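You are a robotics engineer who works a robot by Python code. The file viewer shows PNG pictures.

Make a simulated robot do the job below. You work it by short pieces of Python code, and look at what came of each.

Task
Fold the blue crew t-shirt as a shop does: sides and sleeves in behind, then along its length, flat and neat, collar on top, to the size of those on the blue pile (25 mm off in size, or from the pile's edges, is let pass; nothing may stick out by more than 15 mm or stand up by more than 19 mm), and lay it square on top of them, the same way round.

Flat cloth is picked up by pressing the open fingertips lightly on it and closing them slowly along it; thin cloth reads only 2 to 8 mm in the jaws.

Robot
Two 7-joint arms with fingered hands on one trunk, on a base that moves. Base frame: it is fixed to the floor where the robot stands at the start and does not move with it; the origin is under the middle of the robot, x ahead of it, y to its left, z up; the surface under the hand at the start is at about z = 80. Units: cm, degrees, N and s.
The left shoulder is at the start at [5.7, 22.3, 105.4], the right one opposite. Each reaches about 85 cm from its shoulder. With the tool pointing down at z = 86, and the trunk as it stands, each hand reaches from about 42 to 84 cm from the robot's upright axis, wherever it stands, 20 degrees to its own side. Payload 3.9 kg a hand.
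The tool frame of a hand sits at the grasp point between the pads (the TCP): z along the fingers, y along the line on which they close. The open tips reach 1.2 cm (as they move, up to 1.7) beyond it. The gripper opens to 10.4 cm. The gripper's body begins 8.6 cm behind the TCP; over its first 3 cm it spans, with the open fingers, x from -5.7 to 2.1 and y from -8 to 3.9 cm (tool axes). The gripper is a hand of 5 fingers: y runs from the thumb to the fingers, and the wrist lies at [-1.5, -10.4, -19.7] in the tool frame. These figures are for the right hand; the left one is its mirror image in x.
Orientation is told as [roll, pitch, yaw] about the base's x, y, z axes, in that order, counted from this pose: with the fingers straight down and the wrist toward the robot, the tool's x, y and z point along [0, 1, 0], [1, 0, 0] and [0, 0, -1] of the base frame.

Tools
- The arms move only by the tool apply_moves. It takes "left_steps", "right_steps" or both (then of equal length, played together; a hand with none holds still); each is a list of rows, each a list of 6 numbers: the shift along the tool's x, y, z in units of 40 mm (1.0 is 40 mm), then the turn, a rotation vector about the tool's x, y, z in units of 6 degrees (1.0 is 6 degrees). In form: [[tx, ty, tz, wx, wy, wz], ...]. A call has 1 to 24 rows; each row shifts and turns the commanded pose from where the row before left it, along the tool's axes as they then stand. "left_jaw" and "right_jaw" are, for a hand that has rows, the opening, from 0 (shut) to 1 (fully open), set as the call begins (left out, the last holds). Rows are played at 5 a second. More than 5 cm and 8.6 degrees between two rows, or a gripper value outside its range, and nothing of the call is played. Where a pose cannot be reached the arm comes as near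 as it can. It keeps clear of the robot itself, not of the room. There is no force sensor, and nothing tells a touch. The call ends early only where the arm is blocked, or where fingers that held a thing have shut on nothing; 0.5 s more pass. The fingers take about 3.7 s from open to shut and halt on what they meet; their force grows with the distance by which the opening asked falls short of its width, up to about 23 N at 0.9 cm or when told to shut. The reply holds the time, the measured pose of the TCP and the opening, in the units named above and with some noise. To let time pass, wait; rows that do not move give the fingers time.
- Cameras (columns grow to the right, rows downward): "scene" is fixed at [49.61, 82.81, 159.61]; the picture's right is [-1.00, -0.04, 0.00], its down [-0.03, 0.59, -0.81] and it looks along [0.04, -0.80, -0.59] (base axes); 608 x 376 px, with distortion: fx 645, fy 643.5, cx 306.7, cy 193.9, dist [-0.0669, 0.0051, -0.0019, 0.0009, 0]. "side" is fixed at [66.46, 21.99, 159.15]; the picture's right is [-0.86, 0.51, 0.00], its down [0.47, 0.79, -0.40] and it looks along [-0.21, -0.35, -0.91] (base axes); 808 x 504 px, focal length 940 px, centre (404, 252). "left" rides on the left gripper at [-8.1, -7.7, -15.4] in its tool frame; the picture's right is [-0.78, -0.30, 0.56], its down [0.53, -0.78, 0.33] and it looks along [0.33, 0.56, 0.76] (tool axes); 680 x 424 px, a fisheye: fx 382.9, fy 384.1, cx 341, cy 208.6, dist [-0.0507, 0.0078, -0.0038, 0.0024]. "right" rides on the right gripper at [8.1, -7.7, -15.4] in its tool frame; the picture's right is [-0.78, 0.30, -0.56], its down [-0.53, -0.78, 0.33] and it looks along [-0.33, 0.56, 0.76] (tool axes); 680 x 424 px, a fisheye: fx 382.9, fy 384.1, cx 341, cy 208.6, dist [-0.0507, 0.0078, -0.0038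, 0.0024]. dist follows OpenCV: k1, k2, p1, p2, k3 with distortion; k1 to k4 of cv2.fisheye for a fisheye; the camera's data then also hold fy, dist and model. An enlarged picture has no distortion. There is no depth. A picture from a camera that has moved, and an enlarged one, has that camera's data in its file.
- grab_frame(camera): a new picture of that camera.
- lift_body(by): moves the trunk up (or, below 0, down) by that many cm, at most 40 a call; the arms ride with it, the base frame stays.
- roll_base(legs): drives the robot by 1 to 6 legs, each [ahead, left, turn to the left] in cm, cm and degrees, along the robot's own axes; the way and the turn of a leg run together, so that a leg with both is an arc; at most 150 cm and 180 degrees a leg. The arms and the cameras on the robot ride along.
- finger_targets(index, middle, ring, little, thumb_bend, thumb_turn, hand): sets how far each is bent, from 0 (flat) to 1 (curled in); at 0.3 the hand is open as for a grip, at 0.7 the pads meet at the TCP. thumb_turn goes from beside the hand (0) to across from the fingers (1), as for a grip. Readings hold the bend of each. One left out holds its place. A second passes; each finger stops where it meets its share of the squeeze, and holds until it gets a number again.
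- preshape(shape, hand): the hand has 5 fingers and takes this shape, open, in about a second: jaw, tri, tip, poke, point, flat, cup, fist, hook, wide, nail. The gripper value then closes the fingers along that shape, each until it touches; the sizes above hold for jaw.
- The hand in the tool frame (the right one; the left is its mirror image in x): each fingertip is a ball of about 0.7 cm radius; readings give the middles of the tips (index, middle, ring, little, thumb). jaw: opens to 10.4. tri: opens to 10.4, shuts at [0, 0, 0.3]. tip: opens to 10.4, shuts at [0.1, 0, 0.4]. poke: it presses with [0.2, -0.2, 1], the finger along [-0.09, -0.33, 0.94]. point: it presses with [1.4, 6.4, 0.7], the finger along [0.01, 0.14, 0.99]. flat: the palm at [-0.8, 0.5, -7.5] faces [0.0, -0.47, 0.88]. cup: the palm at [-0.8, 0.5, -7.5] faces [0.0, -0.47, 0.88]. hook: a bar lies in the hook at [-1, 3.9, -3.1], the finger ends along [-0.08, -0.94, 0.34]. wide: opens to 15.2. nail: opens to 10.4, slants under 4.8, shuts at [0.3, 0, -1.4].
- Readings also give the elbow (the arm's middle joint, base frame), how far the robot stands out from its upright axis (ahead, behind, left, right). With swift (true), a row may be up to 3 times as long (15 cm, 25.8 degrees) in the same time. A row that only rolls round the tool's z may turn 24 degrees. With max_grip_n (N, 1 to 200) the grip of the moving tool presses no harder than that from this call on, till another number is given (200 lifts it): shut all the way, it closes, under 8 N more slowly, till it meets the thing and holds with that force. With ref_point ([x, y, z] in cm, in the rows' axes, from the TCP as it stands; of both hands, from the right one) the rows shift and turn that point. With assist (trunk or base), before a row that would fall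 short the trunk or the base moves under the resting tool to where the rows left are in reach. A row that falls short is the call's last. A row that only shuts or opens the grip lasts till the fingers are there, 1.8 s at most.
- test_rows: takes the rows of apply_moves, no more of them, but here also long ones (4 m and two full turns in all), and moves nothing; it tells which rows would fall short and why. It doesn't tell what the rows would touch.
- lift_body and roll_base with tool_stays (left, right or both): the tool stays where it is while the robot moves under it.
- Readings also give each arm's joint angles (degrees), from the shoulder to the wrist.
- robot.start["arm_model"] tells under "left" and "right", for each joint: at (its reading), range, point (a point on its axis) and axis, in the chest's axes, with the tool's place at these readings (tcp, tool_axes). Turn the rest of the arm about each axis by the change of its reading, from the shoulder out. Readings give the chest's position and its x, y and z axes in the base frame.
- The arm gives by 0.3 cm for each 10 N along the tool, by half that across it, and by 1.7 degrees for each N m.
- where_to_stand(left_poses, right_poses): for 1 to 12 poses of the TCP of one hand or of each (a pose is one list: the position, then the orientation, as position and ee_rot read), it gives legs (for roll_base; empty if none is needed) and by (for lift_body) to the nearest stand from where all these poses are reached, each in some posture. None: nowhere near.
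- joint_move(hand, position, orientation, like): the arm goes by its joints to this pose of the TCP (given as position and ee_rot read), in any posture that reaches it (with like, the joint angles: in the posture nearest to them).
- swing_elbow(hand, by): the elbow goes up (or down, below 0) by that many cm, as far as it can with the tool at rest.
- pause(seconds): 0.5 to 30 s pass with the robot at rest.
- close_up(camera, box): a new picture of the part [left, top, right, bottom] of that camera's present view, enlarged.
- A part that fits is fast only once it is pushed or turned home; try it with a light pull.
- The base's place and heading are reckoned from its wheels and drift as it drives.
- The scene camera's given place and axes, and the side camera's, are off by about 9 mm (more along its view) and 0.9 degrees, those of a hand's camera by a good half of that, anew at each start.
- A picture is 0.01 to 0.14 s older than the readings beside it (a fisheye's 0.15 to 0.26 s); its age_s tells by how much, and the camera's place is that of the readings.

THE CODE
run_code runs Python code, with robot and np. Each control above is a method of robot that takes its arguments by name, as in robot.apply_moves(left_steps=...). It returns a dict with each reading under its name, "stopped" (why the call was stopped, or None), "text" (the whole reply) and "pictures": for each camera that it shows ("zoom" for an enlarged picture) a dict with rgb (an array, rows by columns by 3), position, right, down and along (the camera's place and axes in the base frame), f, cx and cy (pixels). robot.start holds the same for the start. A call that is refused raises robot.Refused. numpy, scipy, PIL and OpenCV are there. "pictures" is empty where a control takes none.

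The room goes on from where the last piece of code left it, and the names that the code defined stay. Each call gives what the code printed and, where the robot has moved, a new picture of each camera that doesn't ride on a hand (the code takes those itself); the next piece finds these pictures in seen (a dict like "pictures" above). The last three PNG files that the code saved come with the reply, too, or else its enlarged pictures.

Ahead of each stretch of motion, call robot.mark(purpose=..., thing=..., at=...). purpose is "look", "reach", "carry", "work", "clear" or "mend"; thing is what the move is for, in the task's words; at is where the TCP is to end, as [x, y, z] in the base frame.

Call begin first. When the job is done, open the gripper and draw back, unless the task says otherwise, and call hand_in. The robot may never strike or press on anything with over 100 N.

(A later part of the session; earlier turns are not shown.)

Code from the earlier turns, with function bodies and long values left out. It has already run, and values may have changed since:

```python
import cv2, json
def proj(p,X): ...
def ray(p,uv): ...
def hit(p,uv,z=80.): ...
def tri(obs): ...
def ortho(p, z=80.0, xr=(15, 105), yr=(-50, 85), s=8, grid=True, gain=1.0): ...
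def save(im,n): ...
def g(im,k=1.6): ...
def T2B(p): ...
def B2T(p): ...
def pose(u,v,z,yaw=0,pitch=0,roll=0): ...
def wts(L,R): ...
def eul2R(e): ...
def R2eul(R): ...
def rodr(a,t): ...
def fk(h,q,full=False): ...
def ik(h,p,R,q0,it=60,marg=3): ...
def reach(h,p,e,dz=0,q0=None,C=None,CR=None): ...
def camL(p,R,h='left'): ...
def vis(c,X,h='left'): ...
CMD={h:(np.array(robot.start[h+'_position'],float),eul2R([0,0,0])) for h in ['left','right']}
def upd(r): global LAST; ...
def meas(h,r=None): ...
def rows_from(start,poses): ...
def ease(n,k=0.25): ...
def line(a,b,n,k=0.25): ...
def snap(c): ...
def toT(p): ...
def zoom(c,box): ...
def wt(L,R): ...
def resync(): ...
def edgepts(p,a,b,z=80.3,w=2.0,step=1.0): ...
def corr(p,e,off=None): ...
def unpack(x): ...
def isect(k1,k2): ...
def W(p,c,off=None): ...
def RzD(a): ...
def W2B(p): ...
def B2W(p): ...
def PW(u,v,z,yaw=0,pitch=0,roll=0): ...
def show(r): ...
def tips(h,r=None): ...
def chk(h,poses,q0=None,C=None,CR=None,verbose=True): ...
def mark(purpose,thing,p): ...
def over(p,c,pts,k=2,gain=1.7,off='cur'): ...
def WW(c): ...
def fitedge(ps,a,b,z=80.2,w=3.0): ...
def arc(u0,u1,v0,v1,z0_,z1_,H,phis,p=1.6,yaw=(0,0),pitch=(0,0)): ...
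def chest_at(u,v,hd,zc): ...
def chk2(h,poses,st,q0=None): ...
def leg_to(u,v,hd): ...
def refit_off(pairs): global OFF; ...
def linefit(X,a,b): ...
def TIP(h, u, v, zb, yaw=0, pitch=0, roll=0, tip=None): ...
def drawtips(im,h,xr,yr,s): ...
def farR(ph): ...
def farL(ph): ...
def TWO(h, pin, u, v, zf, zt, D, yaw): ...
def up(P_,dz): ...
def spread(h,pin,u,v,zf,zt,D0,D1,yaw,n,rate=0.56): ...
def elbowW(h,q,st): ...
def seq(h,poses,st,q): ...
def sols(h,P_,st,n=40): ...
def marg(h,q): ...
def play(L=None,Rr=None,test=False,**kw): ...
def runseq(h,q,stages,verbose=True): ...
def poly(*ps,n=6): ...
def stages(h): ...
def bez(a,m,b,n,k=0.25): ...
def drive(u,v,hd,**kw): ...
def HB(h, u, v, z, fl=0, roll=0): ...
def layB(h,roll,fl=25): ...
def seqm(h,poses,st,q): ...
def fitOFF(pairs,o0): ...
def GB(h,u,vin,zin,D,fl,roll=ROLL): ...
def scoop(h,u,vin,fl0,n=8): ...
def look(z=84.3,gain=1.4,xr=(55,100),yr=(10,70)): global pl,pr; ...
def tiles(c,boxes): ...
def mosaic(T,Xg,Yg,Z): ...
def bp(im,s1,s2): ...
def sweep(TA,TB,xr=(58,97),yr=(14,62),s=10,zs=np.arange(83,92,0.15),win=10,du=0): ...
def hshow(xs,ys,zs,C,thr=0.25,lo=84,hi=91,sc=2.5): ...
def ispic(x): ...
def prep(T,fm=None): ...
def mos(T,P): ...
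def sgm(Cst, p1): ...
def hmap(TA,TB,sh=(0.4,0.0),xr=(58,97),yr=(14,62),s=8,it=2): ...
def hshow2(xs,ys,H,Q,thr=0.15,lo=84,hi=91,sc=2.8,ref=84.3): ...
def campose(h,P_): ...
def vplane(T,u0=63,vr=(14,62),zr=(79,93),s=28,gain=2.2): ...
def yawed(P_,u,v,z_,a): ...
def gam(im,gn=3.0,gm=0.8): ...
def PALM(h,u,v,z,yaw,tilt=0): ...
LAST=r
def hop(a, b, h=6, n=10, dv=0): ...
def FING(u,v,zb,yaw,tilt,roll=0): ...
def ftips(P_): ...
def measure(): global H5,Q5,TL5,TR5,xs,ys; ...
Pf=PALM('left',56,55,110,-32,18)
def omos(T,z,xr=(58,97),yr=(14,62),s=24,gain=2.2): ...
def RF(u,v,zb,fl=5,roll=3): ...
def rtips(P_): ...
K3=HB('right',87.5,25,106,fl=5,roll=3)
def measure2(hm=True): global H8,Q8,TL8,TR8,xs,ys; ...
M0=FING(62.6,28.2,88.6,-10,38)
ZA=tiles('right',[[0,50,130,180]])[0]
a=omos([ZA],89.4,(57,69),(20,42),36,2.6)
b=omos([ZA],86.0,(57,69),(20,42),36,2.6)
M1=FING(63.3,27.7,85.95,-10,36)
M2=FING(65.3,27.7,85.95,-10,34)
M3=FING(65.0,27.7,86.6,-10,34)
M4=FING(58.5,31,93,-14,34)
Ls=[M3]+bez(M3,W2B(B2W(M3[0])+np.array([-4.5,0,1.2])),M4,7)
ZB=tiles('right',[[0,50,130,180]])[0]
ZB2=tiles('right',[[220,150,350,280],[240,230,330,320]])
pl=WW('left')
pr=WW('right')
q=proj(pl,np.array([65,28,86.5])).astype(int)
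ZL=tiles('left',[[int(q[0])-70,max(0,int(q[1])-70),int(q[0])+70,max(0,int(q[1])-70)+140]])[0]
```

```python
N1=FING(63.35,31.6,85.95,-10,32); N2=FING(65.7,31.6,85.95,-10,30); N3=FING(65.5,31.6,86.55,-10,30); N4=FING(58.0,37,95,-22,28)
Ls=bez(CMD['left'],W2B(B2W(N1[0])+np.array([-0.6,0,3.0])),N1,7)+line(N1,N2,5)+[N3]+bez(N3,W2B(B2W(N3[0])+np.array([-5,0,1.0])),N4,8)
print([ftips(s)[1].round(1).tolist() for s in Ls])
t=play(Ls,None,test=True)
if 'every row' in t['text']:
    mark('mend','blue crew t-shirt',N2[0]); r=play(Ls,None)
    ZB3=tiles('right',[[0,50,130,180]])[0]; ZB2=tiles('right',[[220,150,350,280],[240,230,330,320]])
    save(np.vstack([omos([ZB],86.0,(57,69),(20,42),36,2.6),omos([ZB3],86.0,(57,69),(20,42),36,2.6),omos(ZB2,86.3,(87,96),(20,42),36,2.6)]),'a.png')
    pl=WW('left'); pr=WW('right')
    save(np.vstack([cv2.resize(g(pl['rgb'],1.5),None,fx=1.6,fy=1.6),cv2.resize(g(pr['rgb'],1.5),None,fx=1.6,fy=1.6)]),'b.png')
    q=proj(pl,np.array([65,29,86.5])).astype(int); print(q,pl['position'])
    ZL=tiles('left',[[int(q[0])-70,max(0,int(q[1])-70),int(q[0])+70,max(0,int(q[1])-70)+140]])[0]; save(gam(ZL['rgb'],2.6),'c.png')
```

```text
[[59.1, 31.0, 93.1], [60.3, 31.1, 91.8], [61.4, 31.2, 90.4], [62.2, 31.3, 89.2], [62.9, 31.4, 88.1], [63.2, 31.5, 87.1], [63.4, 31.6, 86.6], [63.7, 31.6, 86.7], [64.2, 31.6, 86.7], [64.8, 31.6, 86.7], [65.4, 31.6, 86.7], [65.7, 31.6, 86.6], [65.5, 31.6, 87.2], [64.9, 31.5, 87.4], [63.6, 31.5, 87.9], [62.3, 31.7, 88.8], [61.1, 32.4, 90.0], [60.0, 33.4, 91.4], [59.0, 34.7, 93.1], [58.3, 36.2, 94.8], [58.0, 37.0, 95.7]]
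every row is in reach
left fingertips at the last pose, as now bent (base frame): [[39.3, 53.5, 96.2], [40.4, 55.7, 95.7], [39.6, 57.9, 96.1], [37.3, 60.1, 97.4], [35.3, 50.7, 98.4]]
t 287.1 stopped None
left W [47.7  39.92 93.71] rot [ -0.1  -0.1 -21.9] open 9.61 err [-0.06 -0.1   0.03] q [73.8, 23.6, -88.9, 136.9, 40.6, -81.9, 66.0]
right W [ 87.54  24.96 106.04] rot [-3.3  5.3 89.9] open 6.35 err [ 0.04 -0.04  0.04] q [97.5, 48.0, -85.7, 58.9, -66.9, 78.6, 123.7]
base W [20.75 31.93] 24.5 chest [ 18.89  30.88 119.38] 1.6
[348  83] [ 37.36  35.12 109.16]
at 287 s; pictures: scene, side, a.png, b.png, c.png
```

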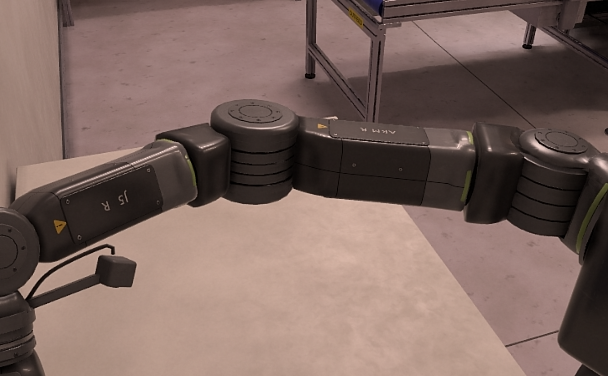

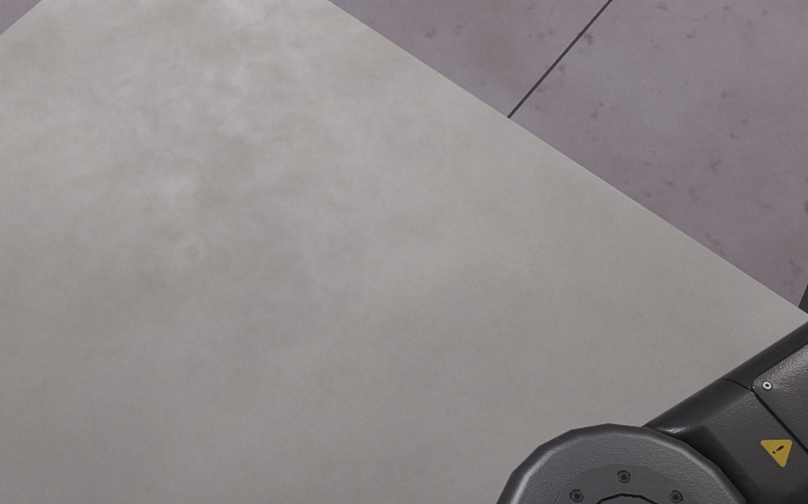

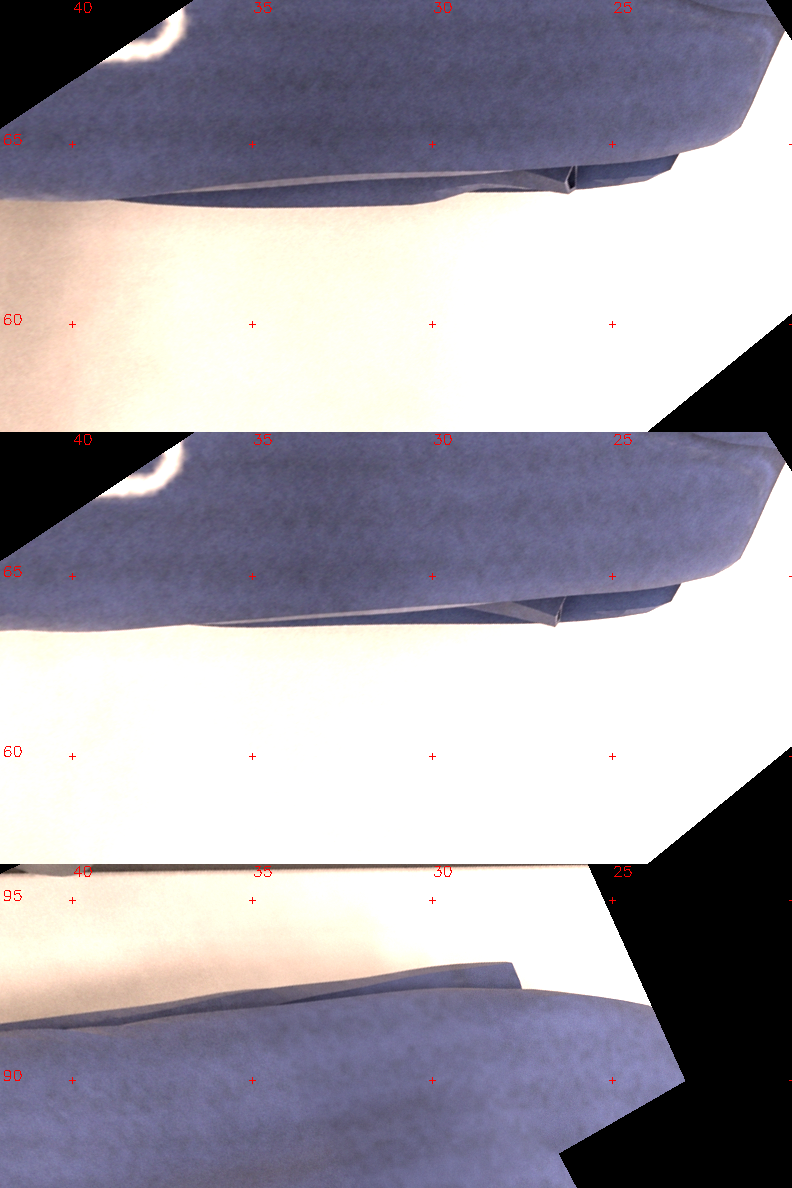

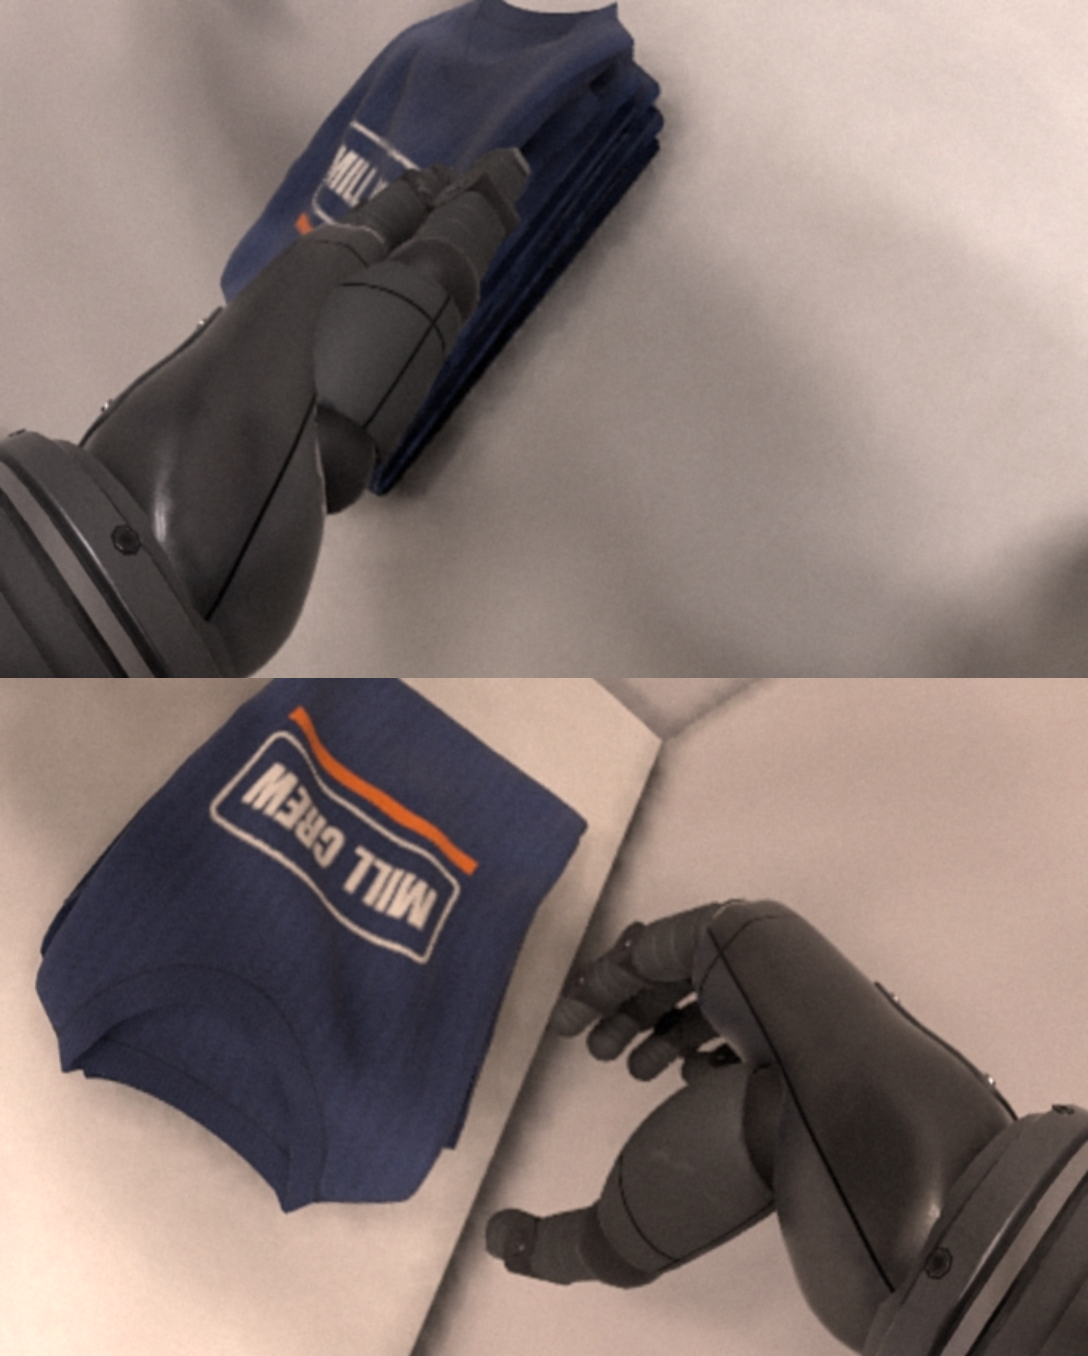

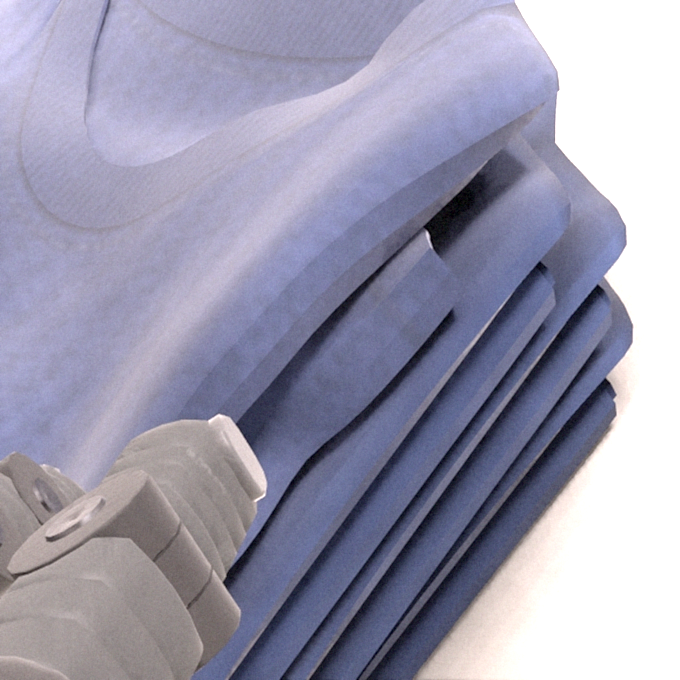

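```python
TL9=tiles('left',[[300,0,420,120],[200,0,340,140],[250,30,370,150]])
TR9=tiles('right',[[10,90,190,270],[90,0,270,180],[0,50,130,180],[130,200,300,370],[130,110,280,260]])
best=None
for sh in [(0,0),(0.1,0.3),(0.2,0.5),(0.3,0.7)]:
    xs,ys,H_,Q_=hmap(TL9,TR9,sh=sh,it=2); q=Q_[64:250,220:330].mean(); print(sh,q)
    if best is None or q>best[0]: best=(q,sh,H_,Q_)
save(hshow2(xs,ys,best[2],best[3],ref=85.7),'b.png')
save(gam(vplane(TL9,u0=64.5,vr=(16,40),zr=(79,94),s=40,gain=1.0),2.6),'c.png')
print('hem tip',tri([(ZL,np.array([[453,305.]])),(ZB3,proj(ZB3,np.array([[63.62,26.6,86.0]])))]))
```

```text
(0, 0) 0.30337447
(0.1, 0.3) 0.3958536
(0.2, 0.5) 0.2998185
(0.3, 0.7) 0.28685975
hem tip (array([63.7 , 26.53, 86.22]), [0.02, 0.02])
at 287 s; pictures: b.png, c.png
```

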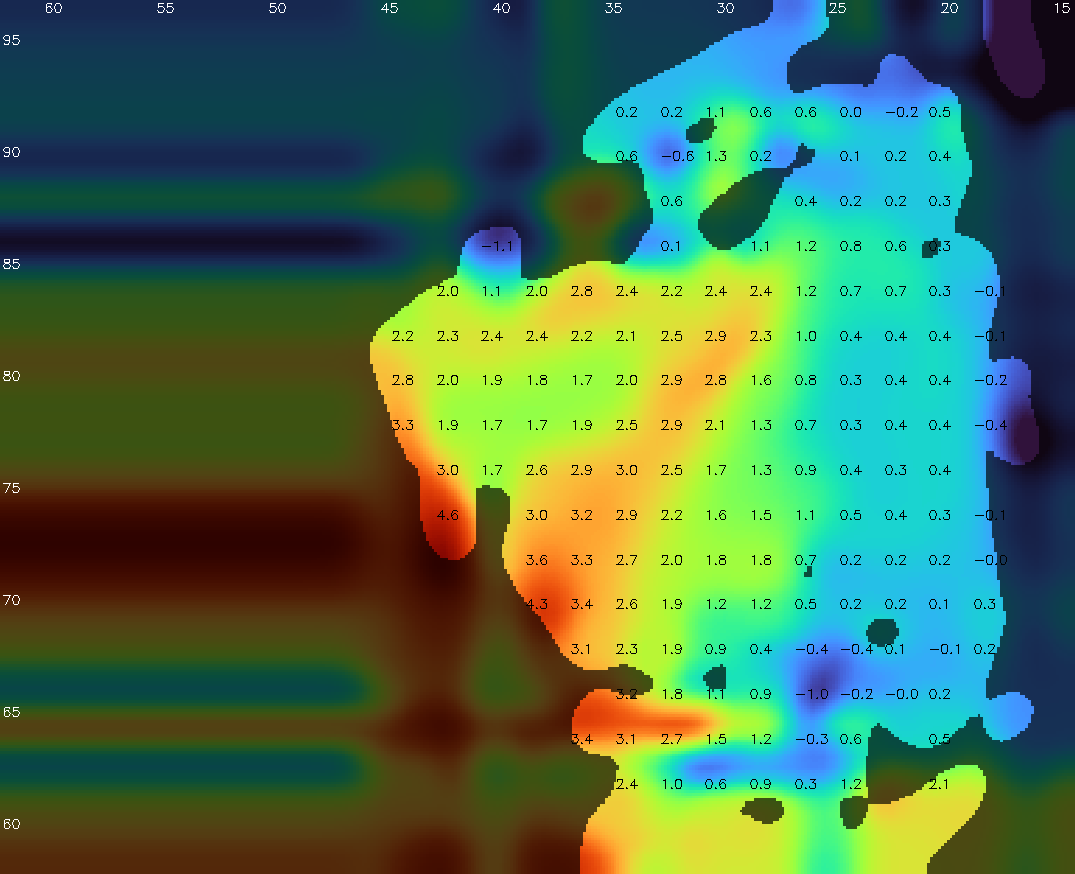

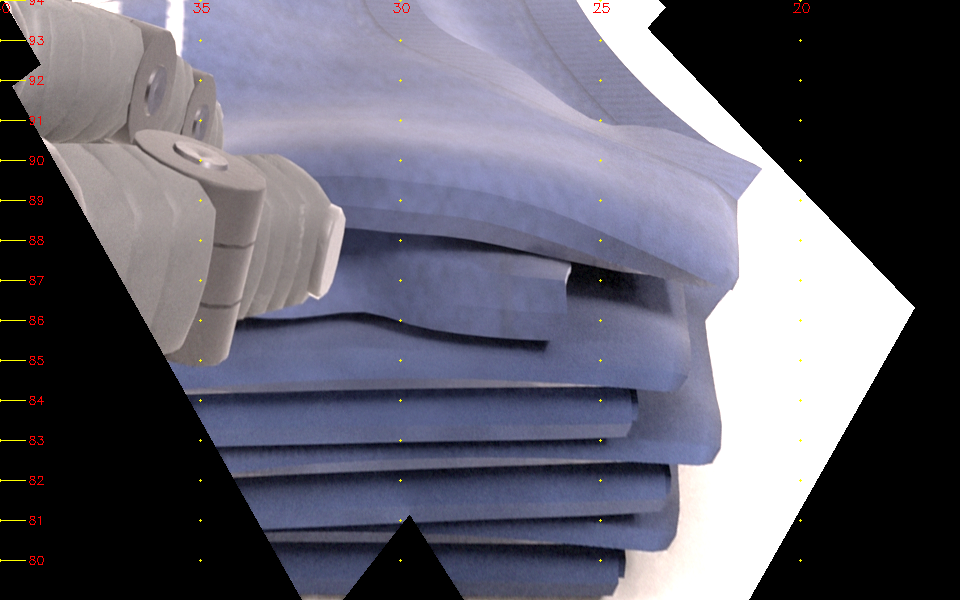

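```python
FT=np.array(LAST['left_fingertips'])
G2=FING(68.3,27.8,86.7,-68,1); G3=FING(67.5,27.8,86.7,-68,1); Gh=up(G2,5.5)
print(ftips(G2).round(1).tolist(),campose('left',G2))
Ls=bez(CMD['left'],W2B(B2W(G2[0])+np.array([-3,2,10])),Gh,9,0.15)+line(Gh,G2,5)+[G2]+line(G2,G3,3)
print([ftips(s)[:,2].min().round(1) for s in Ls]); chk('left',Ls)
t=play(Ls,None,test=True)
if 'every row' in t['text']:
    mark('mend','blue crew t-shirt',G3[0]); r=play(Ls,None); print(tips('left'))
    ZB4=tiles('right',[[0,50,130,180]])[0]; ZB5=tiles('right',[[220,150,350,280],[240,230,330,320]])
    save(np.vstack([omos([ZB4],86.0,(57,69),(20,42),36,2.6),omos(ZB2,86.3,(87,96),(20,42),36,2.6),omos(ZB5,86.3,(87,96),(20,42),36,2.6)]),'a.png')
    pl=WW('left'); pr=WW('right')
    save(np.vstack([cv2.resize(g(pl['rgb'],1.5),None,fx=1.6,fy=1.6),cv2.resize(g(pr['rgb'],1.5),None,fx=1.6,fy=1.6)]),'b.png')
```

```text
[[65.8, 28.1, 87.4], [68.3, 27.8, 87.4], [70.1, 29.5, 87.6], [71.1, 32.8, 87.6], [61.4, 31.3, 87.6]] (array([51.39, 45.22, 91.13]), array([ 0.62, -0.66, -0.42]))
[np.float64(95.5), np.float64(95.3), np.float64(95.1), np.float64(94.9), np.float64(94.6), np.float64(94.2), np.float64(93.7), np.float64(93.2), np.float64(92.9), np.float64(92.2), np.float64(90.8), np.float64(89.5), np.float64(88.1), np.float64(87.4), np.float64(87.4), np.float64(87.4), np.float64(87.4), np.float64(87.4)]
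left [np.float64(0.0), np.float64(0.0), np.float64(0.0), np.float64(0.0), np.float64(0.0), np.float64(0.0), np.float64(0.0), np.float64(0.0), np.float64(0.0), np.float64(0.0), np.float64(0.0), np.float64(0.0), np.float64(0.0), np.float64(0.0), np.float64(0.0), np.float64(0.0), np.float64(0.0), np.float64(0.0)] [ 56.  16. -85.  78. 116. -30. -68.]
every row is in reach
left fingertips at the last pose, as now bent (base frame): [[50.2, 49.9, 87.6], [52.6, 50.6, 87.6], [53.6, 52.7, 87.6], [53.4, 56.1, 87.7], [45.0, 51.2, 87.7]]
t 291.2 stopped None
left W [63.29 35.28 80.92] rot [  0.1 -27.2 -67.6] open 0.0 err [-0.01 -0.12 -0.  ] q [56.2, 16.7, -85.3, 79.3, 114.8, -29.4, -66.3]
right W [ 87.54  24.98 106.05] rot [-3.3  5.3 90. ] open 6.35 err [ 0.04 -0.02  0.05] q [97.6, 48.0, -85.7, 59.1, -66.9, 78.7, 123.9]
base W [20.75 31.93] 24.5 chest [ 18.96  30.89 119.3 ] 1.7
[[65.03 27.84 87.65]
 [67.57 27.79 87.57]
 [69.32 29.46 87.6 ]
 [70.31 32.65 87.6 ]
 [60.62 31.13 87.6 ]]
at 291 s; pictures: scene, side, a.png, b.png
```

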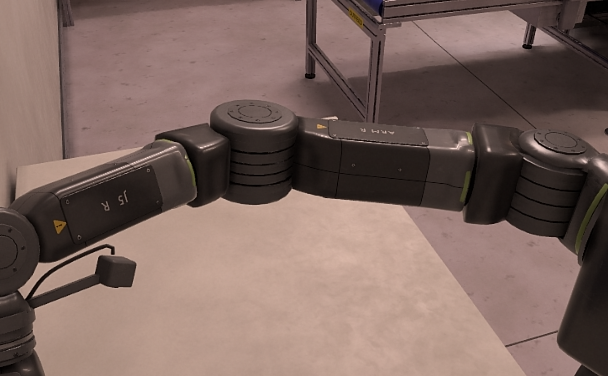

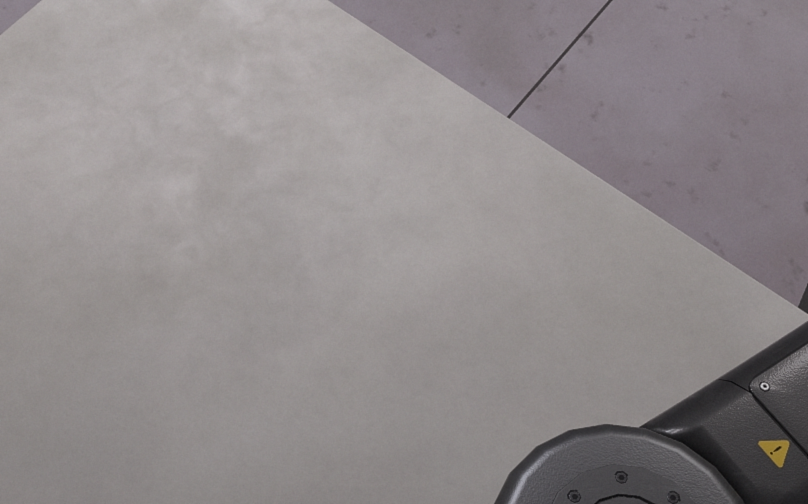

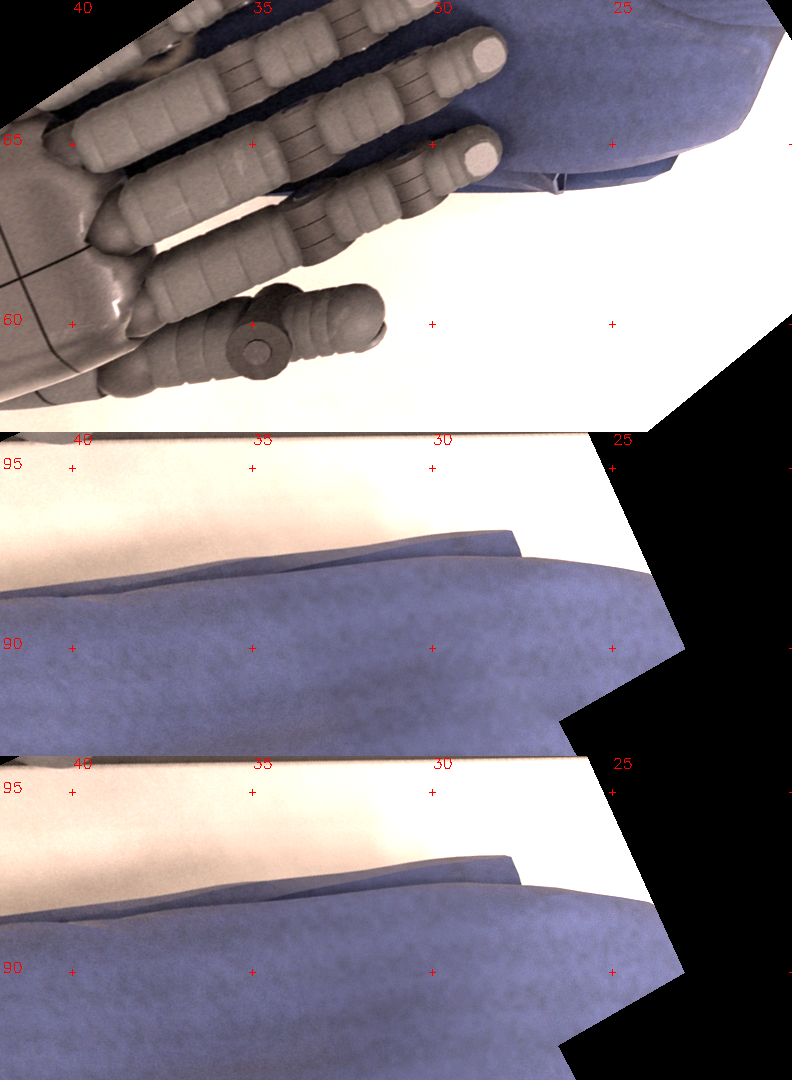

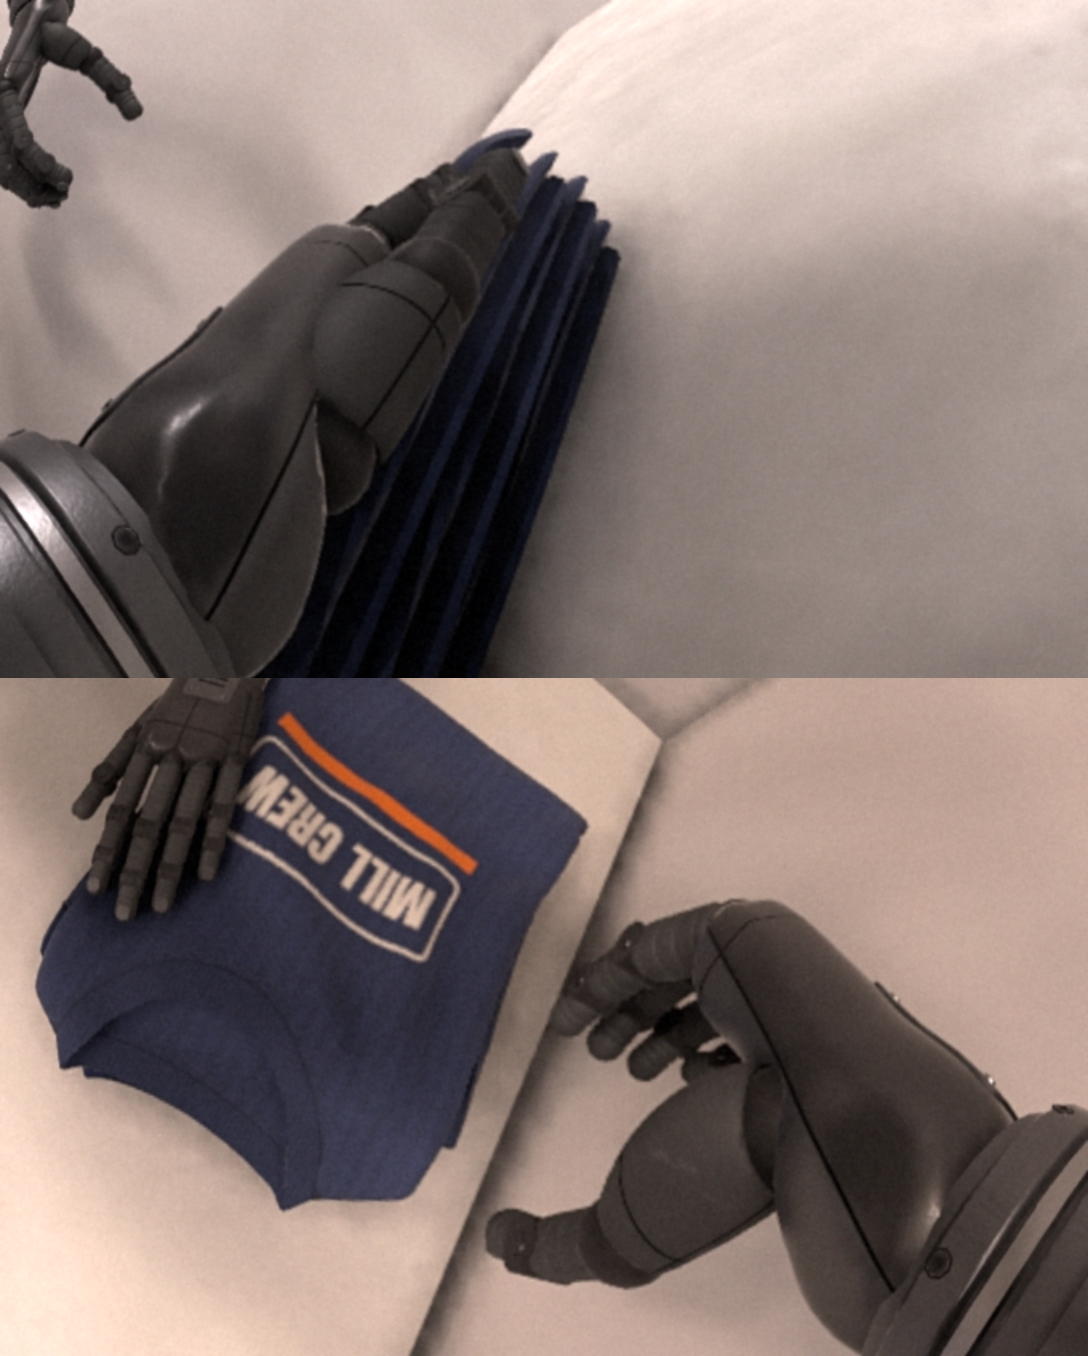

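```python
FR=np.array(LAST['right_fingertips'])
K6=RF(87.6,29.8,86.55,5,2); K7=RF(86.7,29.8,86.55,5,2)
G4=up(G3,-0.35); G5=up(FING(66.75,27.8,86.7,-68,1),-0.35)
Rs=bez(CMD['right'],K6[0]+np.array([0,0,9]),K6,10)+[K6]+line(K6,K7,3)
Ls=[G3]*8+line(G3,G4,2)+[G4]+line(G4,G5,3)
print(rtips(K6).round(1),len(Rs),len(Ls))
t=play(Ls,Rs,test=True)
if 'every row' in t['text']:
    mark('mend','blue crew t-shirt',K7[0]); r=play(Ls,Rs); print(tips('left'),tips('right'))
    pl=WW('left'); pr=WW('right')
    save(np.vstack([cv2.resize(g(pl['rgb'],1.5),None,fx=1.6,fy=1.6),cv2.resize(g(pr['rgb'],1.5),None,fx=1.6,fy=1.6)]),'b.png')
```

```text
[[87.6 29.8 87.2]
 [89.3 29.7 87.3]
 [91.  29.7 87.8]
 [92.5 30.  89. ]
 [88.1 21.9 88.1]] 14 14
every row is in reach
left fingertips at the last pose, as now bent (base frame): [[49.5, 49.4, 87.4], [52.0, 50.2, 87.3], [52.9, 52.4, 87.2], [52.8, 55.8, 87.3], [44.3, 50.9, 87.3]]
right fingertips at the last pose, as now bent (base frame): [[69.8, 59.3, 87.3], [71.4, 59.9, 87.4], [73.0, 60.5, 87.8], [74.2, 61.3, 89.1], [73.2, 52.2, 88.1]]
t 294.5 stopped None
left W [62.6  35.22 80.67] rot [  0.  -27.5 -67.9] open 0.0 err [ 0.05 -0.17  0.1 ] q [55.3, 17.4, -85.0, 80.3, 114.6, -29.3, -66.9]
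right W [87.32 25.93 88.13] rot [-2.4  4.9 89.8] open 6.17 err [0.1  0.02 0.15] q [78.7, 46.0, -86.0, 56.7, -66.7, 62.0, 115.1]
base W [20.76 31.92] 24.5 chest [ 18.95  30.89 119.3 ] 1.6
[[64.23 27.9  87.61]
 [66.79 27.77 87.34]
 [68.59 29.4  87.39]
 [69.55 32.69 87.3 ]
 [59.91 31.13 87.37]] [[86.74 29.65 87.48]
 [88.5  29.65 87.46]
 [90.16 29.71 87.93]
 [91.64 30.   89.22]
 [87.27 21.96 88.21]]
at 295 s; pictures: scene, side, b.png
```

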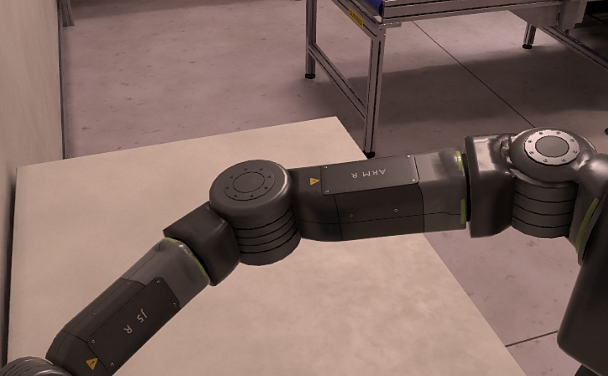

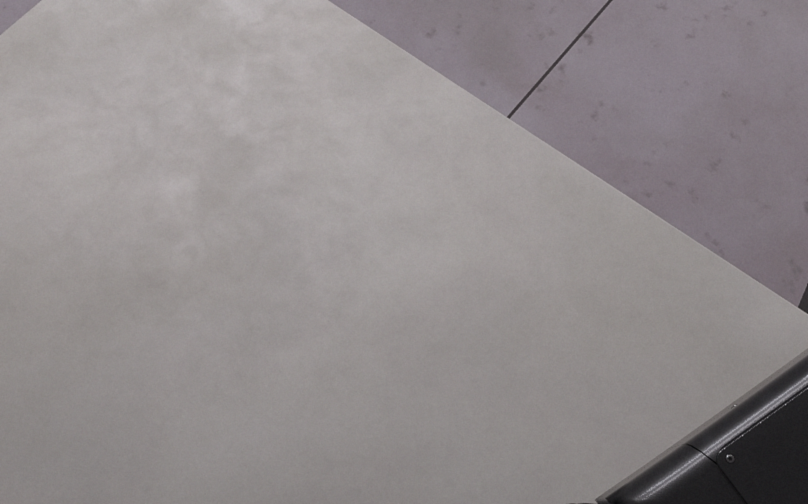

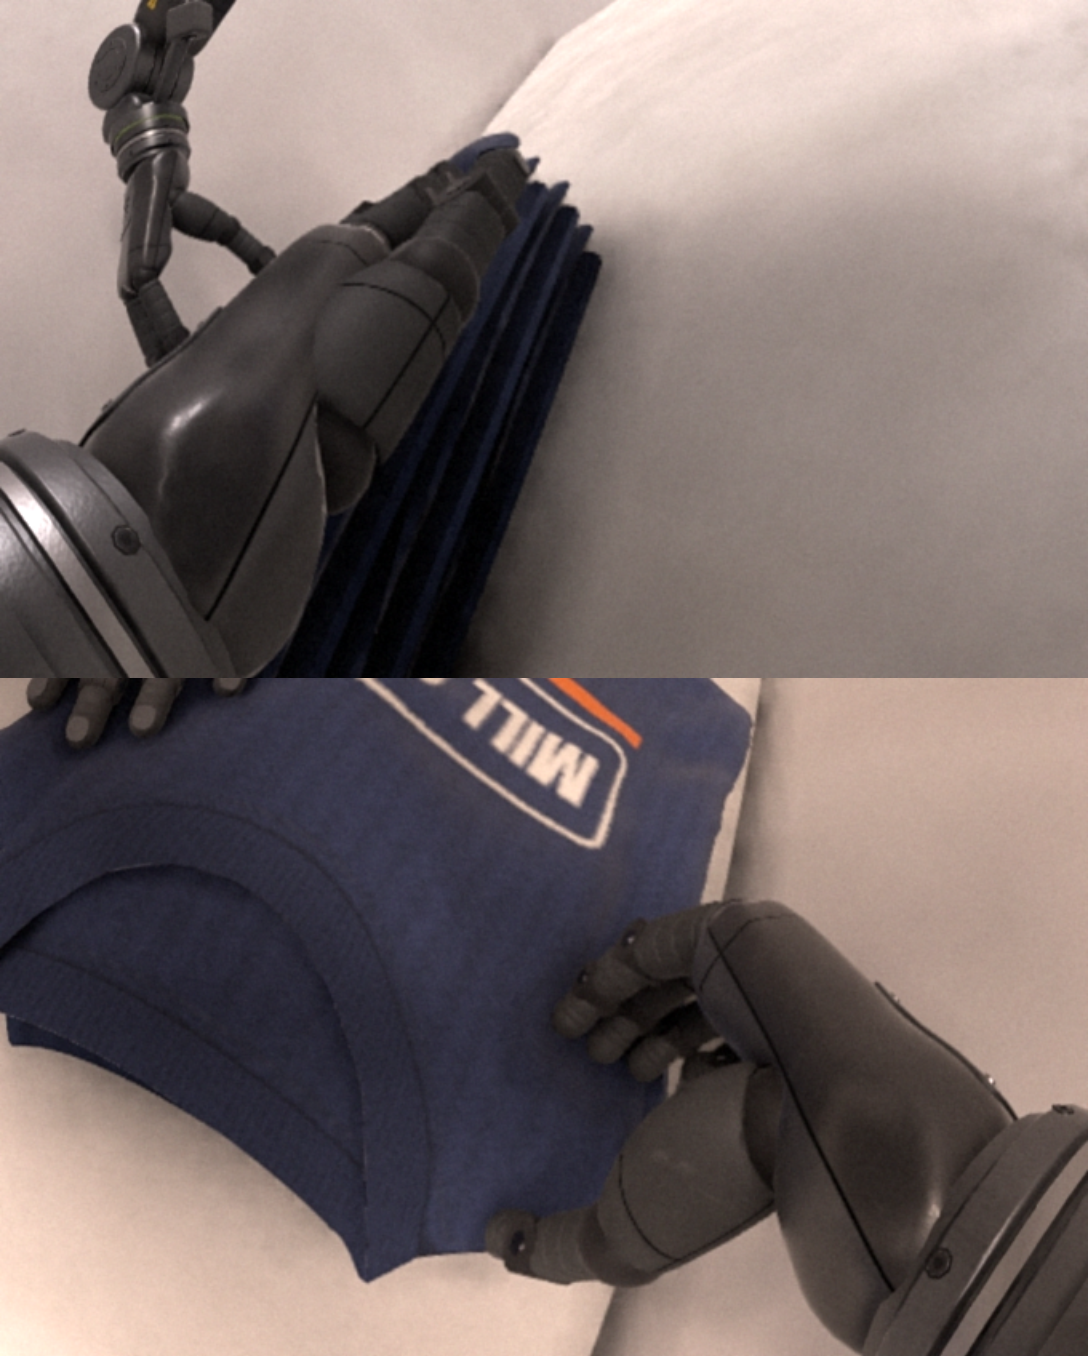

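```python
G6=FING(71.5,36.8,86.75,-62,0); print(ftips(G6).round(1).tolist())
Ls=hop(G5,G6,5,11)+[G6]; Rs=bez(K7,K7[0]+np.array([0,0,10]),K3,12)
mark('work','blue crew t-shirt',G6[0]); r=play(Ls,Rs); print(tips('left')[:,2])
Ls2=bez(G6,G6[0]+np.array([0,0,15]),Pf,12)
mark('clear','blue crew t-shirt',Pf[0]); r=play(Ls2,None)
measure2()
save(np.vstack([omos(TR8,86.3,(87,96),(19,42),36),omos(tiles('right',[[0,50,130,180]]),86.0,(59,68),(19,42),36,2.6),gam(vplane(TL8,u0=64,vr=(19,42),zr=(83,92),s=36,gain=1.0),2.4)]),'c.png')
```

```text
[[69.0, 36.8, 87.4], [71.5, 36.8, 87.4], [73.1, 38.7, 87.6], [73.8, 42.1, 87.6], [64.3, 39.5, 87.6]]
t 298.3 stopped None
left W [66.49 43.67 80.87] rot [ -0.1 -28.2 -62. ] open 0.0 err [-0.09 -0.15  0.05] q [53.6, 20.9, -76.3, 72.2, 120.5, -36.5, -75.4]
right W [ 87.46  25.08 106.06] rot [-3.2  5.3 89.8] open 6.29 err [-0.04  0.08  0.06] q [96.5, 48.0, -83.9, 59.3, -68.2, 79.1, 124.4]
base W [20.75 31.93] 24.5 chest [ 18.88  30.89 119.46] 1.6
[87.9  87.65 87.68 87.73 87.75]
t 301.6 stopped None
left W [ 56.18  53.83 102.5 ] rot [ -0.1 -10.5 -31.9] open 0.0 err [-0.09 -0.06 -0.03] q [109.0, 48.6, -109.0, 123.7, 75.2, -34.4, 29.0]
right W [ 87.46  25.13 106.1 ] rot [-3.2  5.3 89.8] open 6.29 err [-0.05  0.13  0.1 ] q [97.7, 47.9, -86.1, 59.0, -66.7, 78.5, 124.0]
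base W [20.75 31.93] 24.5 chest [ 18.86  30.96 119.39] 1.6
at 302 s; pictures: scene, side, a.png, b.png, c.png
```

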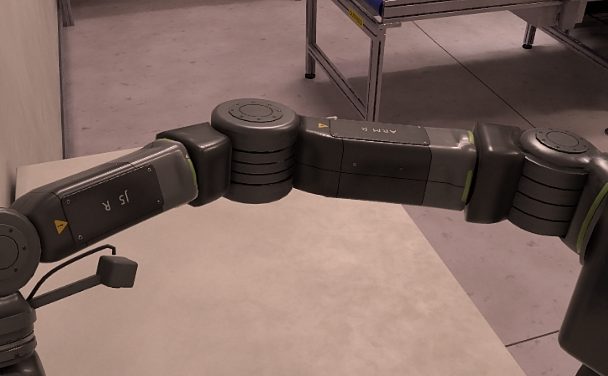

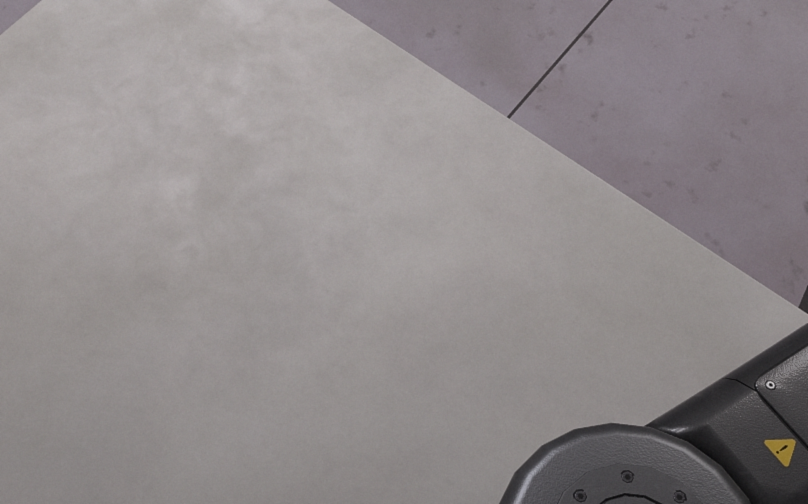

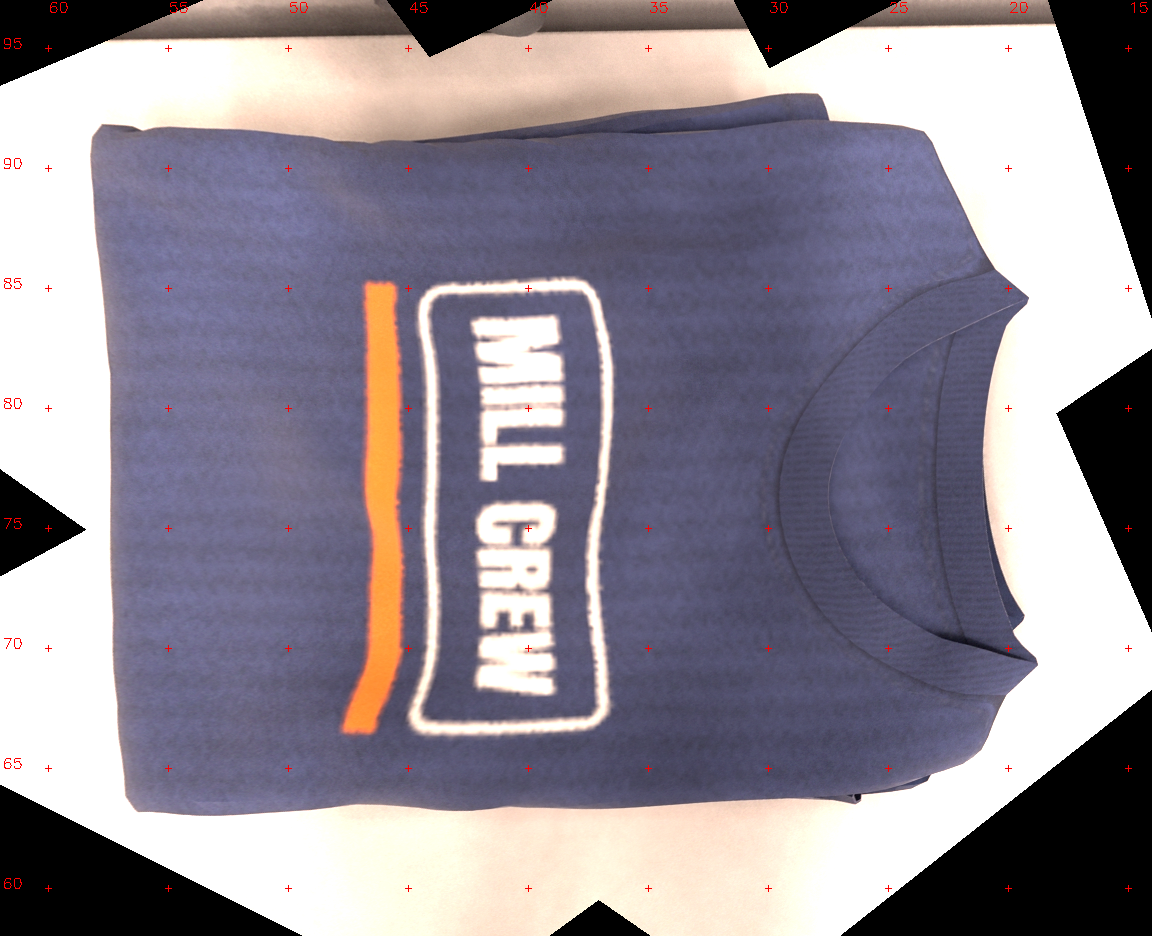

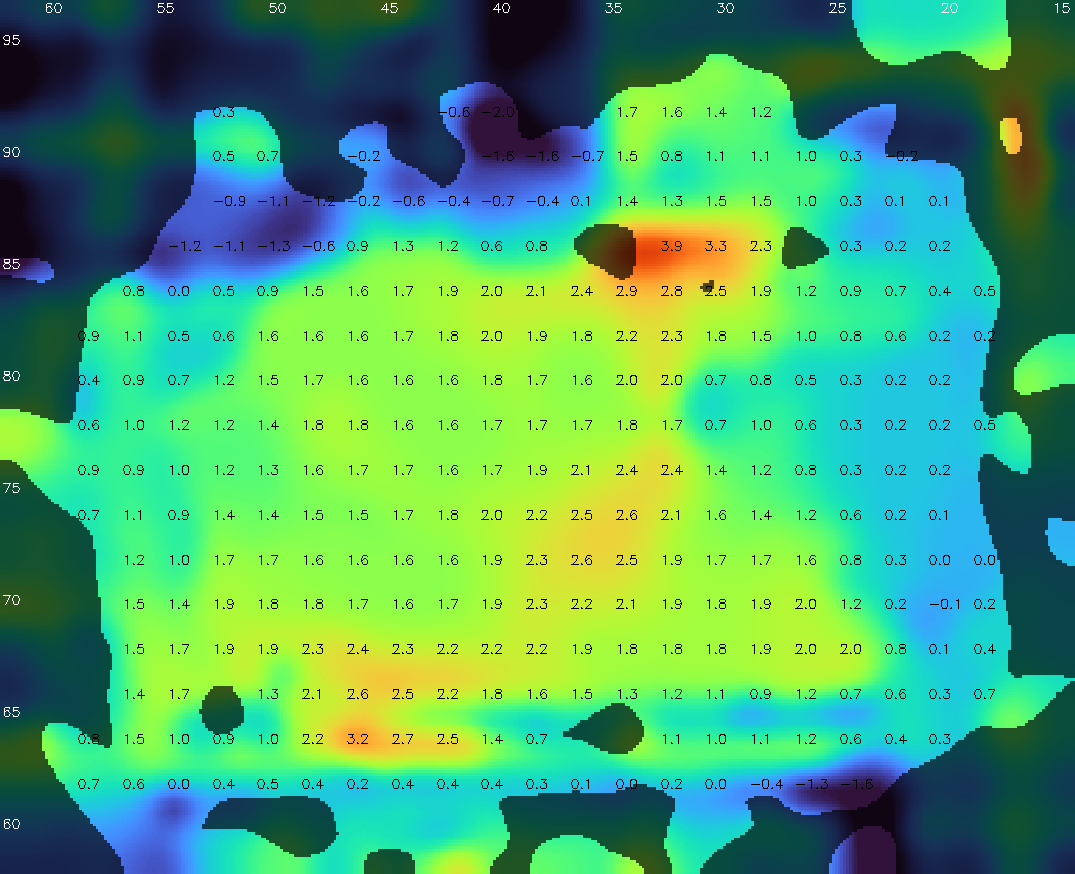

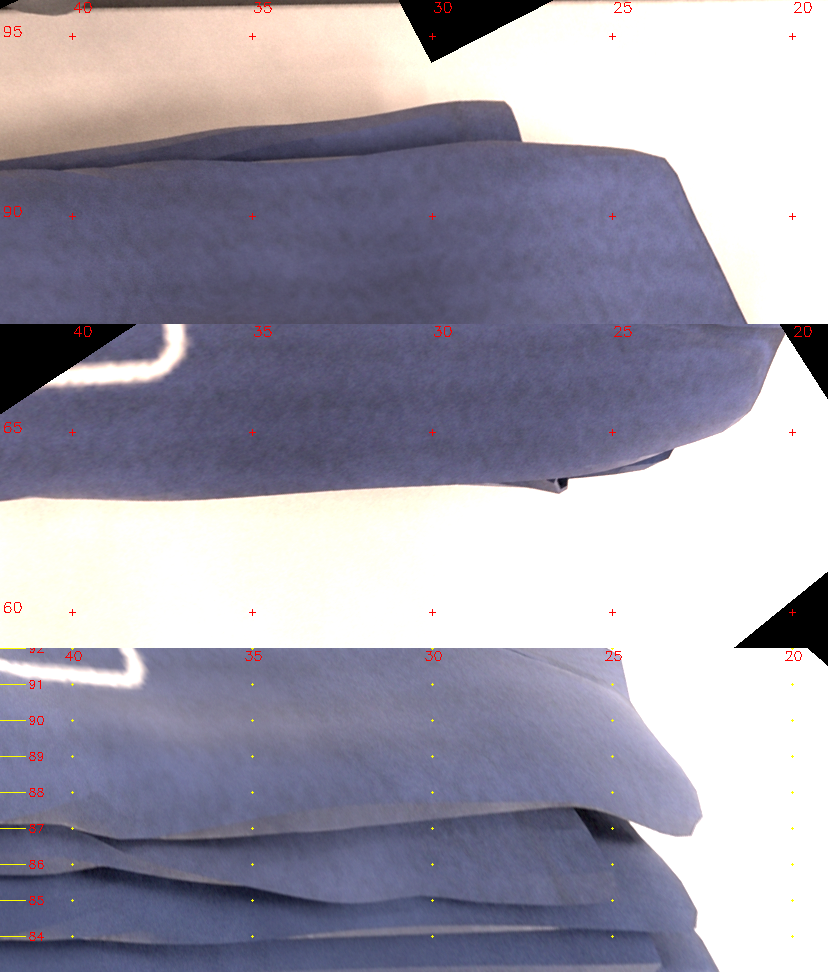

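```python
mark('mend','blue crew t-shirt',W2B([90,30,88]))
r=robot.preshape(shape='hook',hand='right'); LAST=r
print(r['right_fingertips'],r['right_bend'])
pr=WW('right'); pl=WW('left')
save(np.vstack([cv2.resize(g(pl['rgb'],1.5),None,fx=1.6,fy=1.6),cv2.resize(g(pr['rgb'],1.5),None,fx=1.6,fy=1.6)]),'a.png')
```

```text
[[0.74, 3.58, -1.41], [-1.02, 4.04, -0.8], [-2.81, 3.4, -1.39], [-4.83, 2.57, -2.88], [4.94, 4.93, -4.28]] [0.56, 0.49, 0.54, 0.61, 0.74, 0.16]
at 303 s; pictures: scene, side, a.png
```

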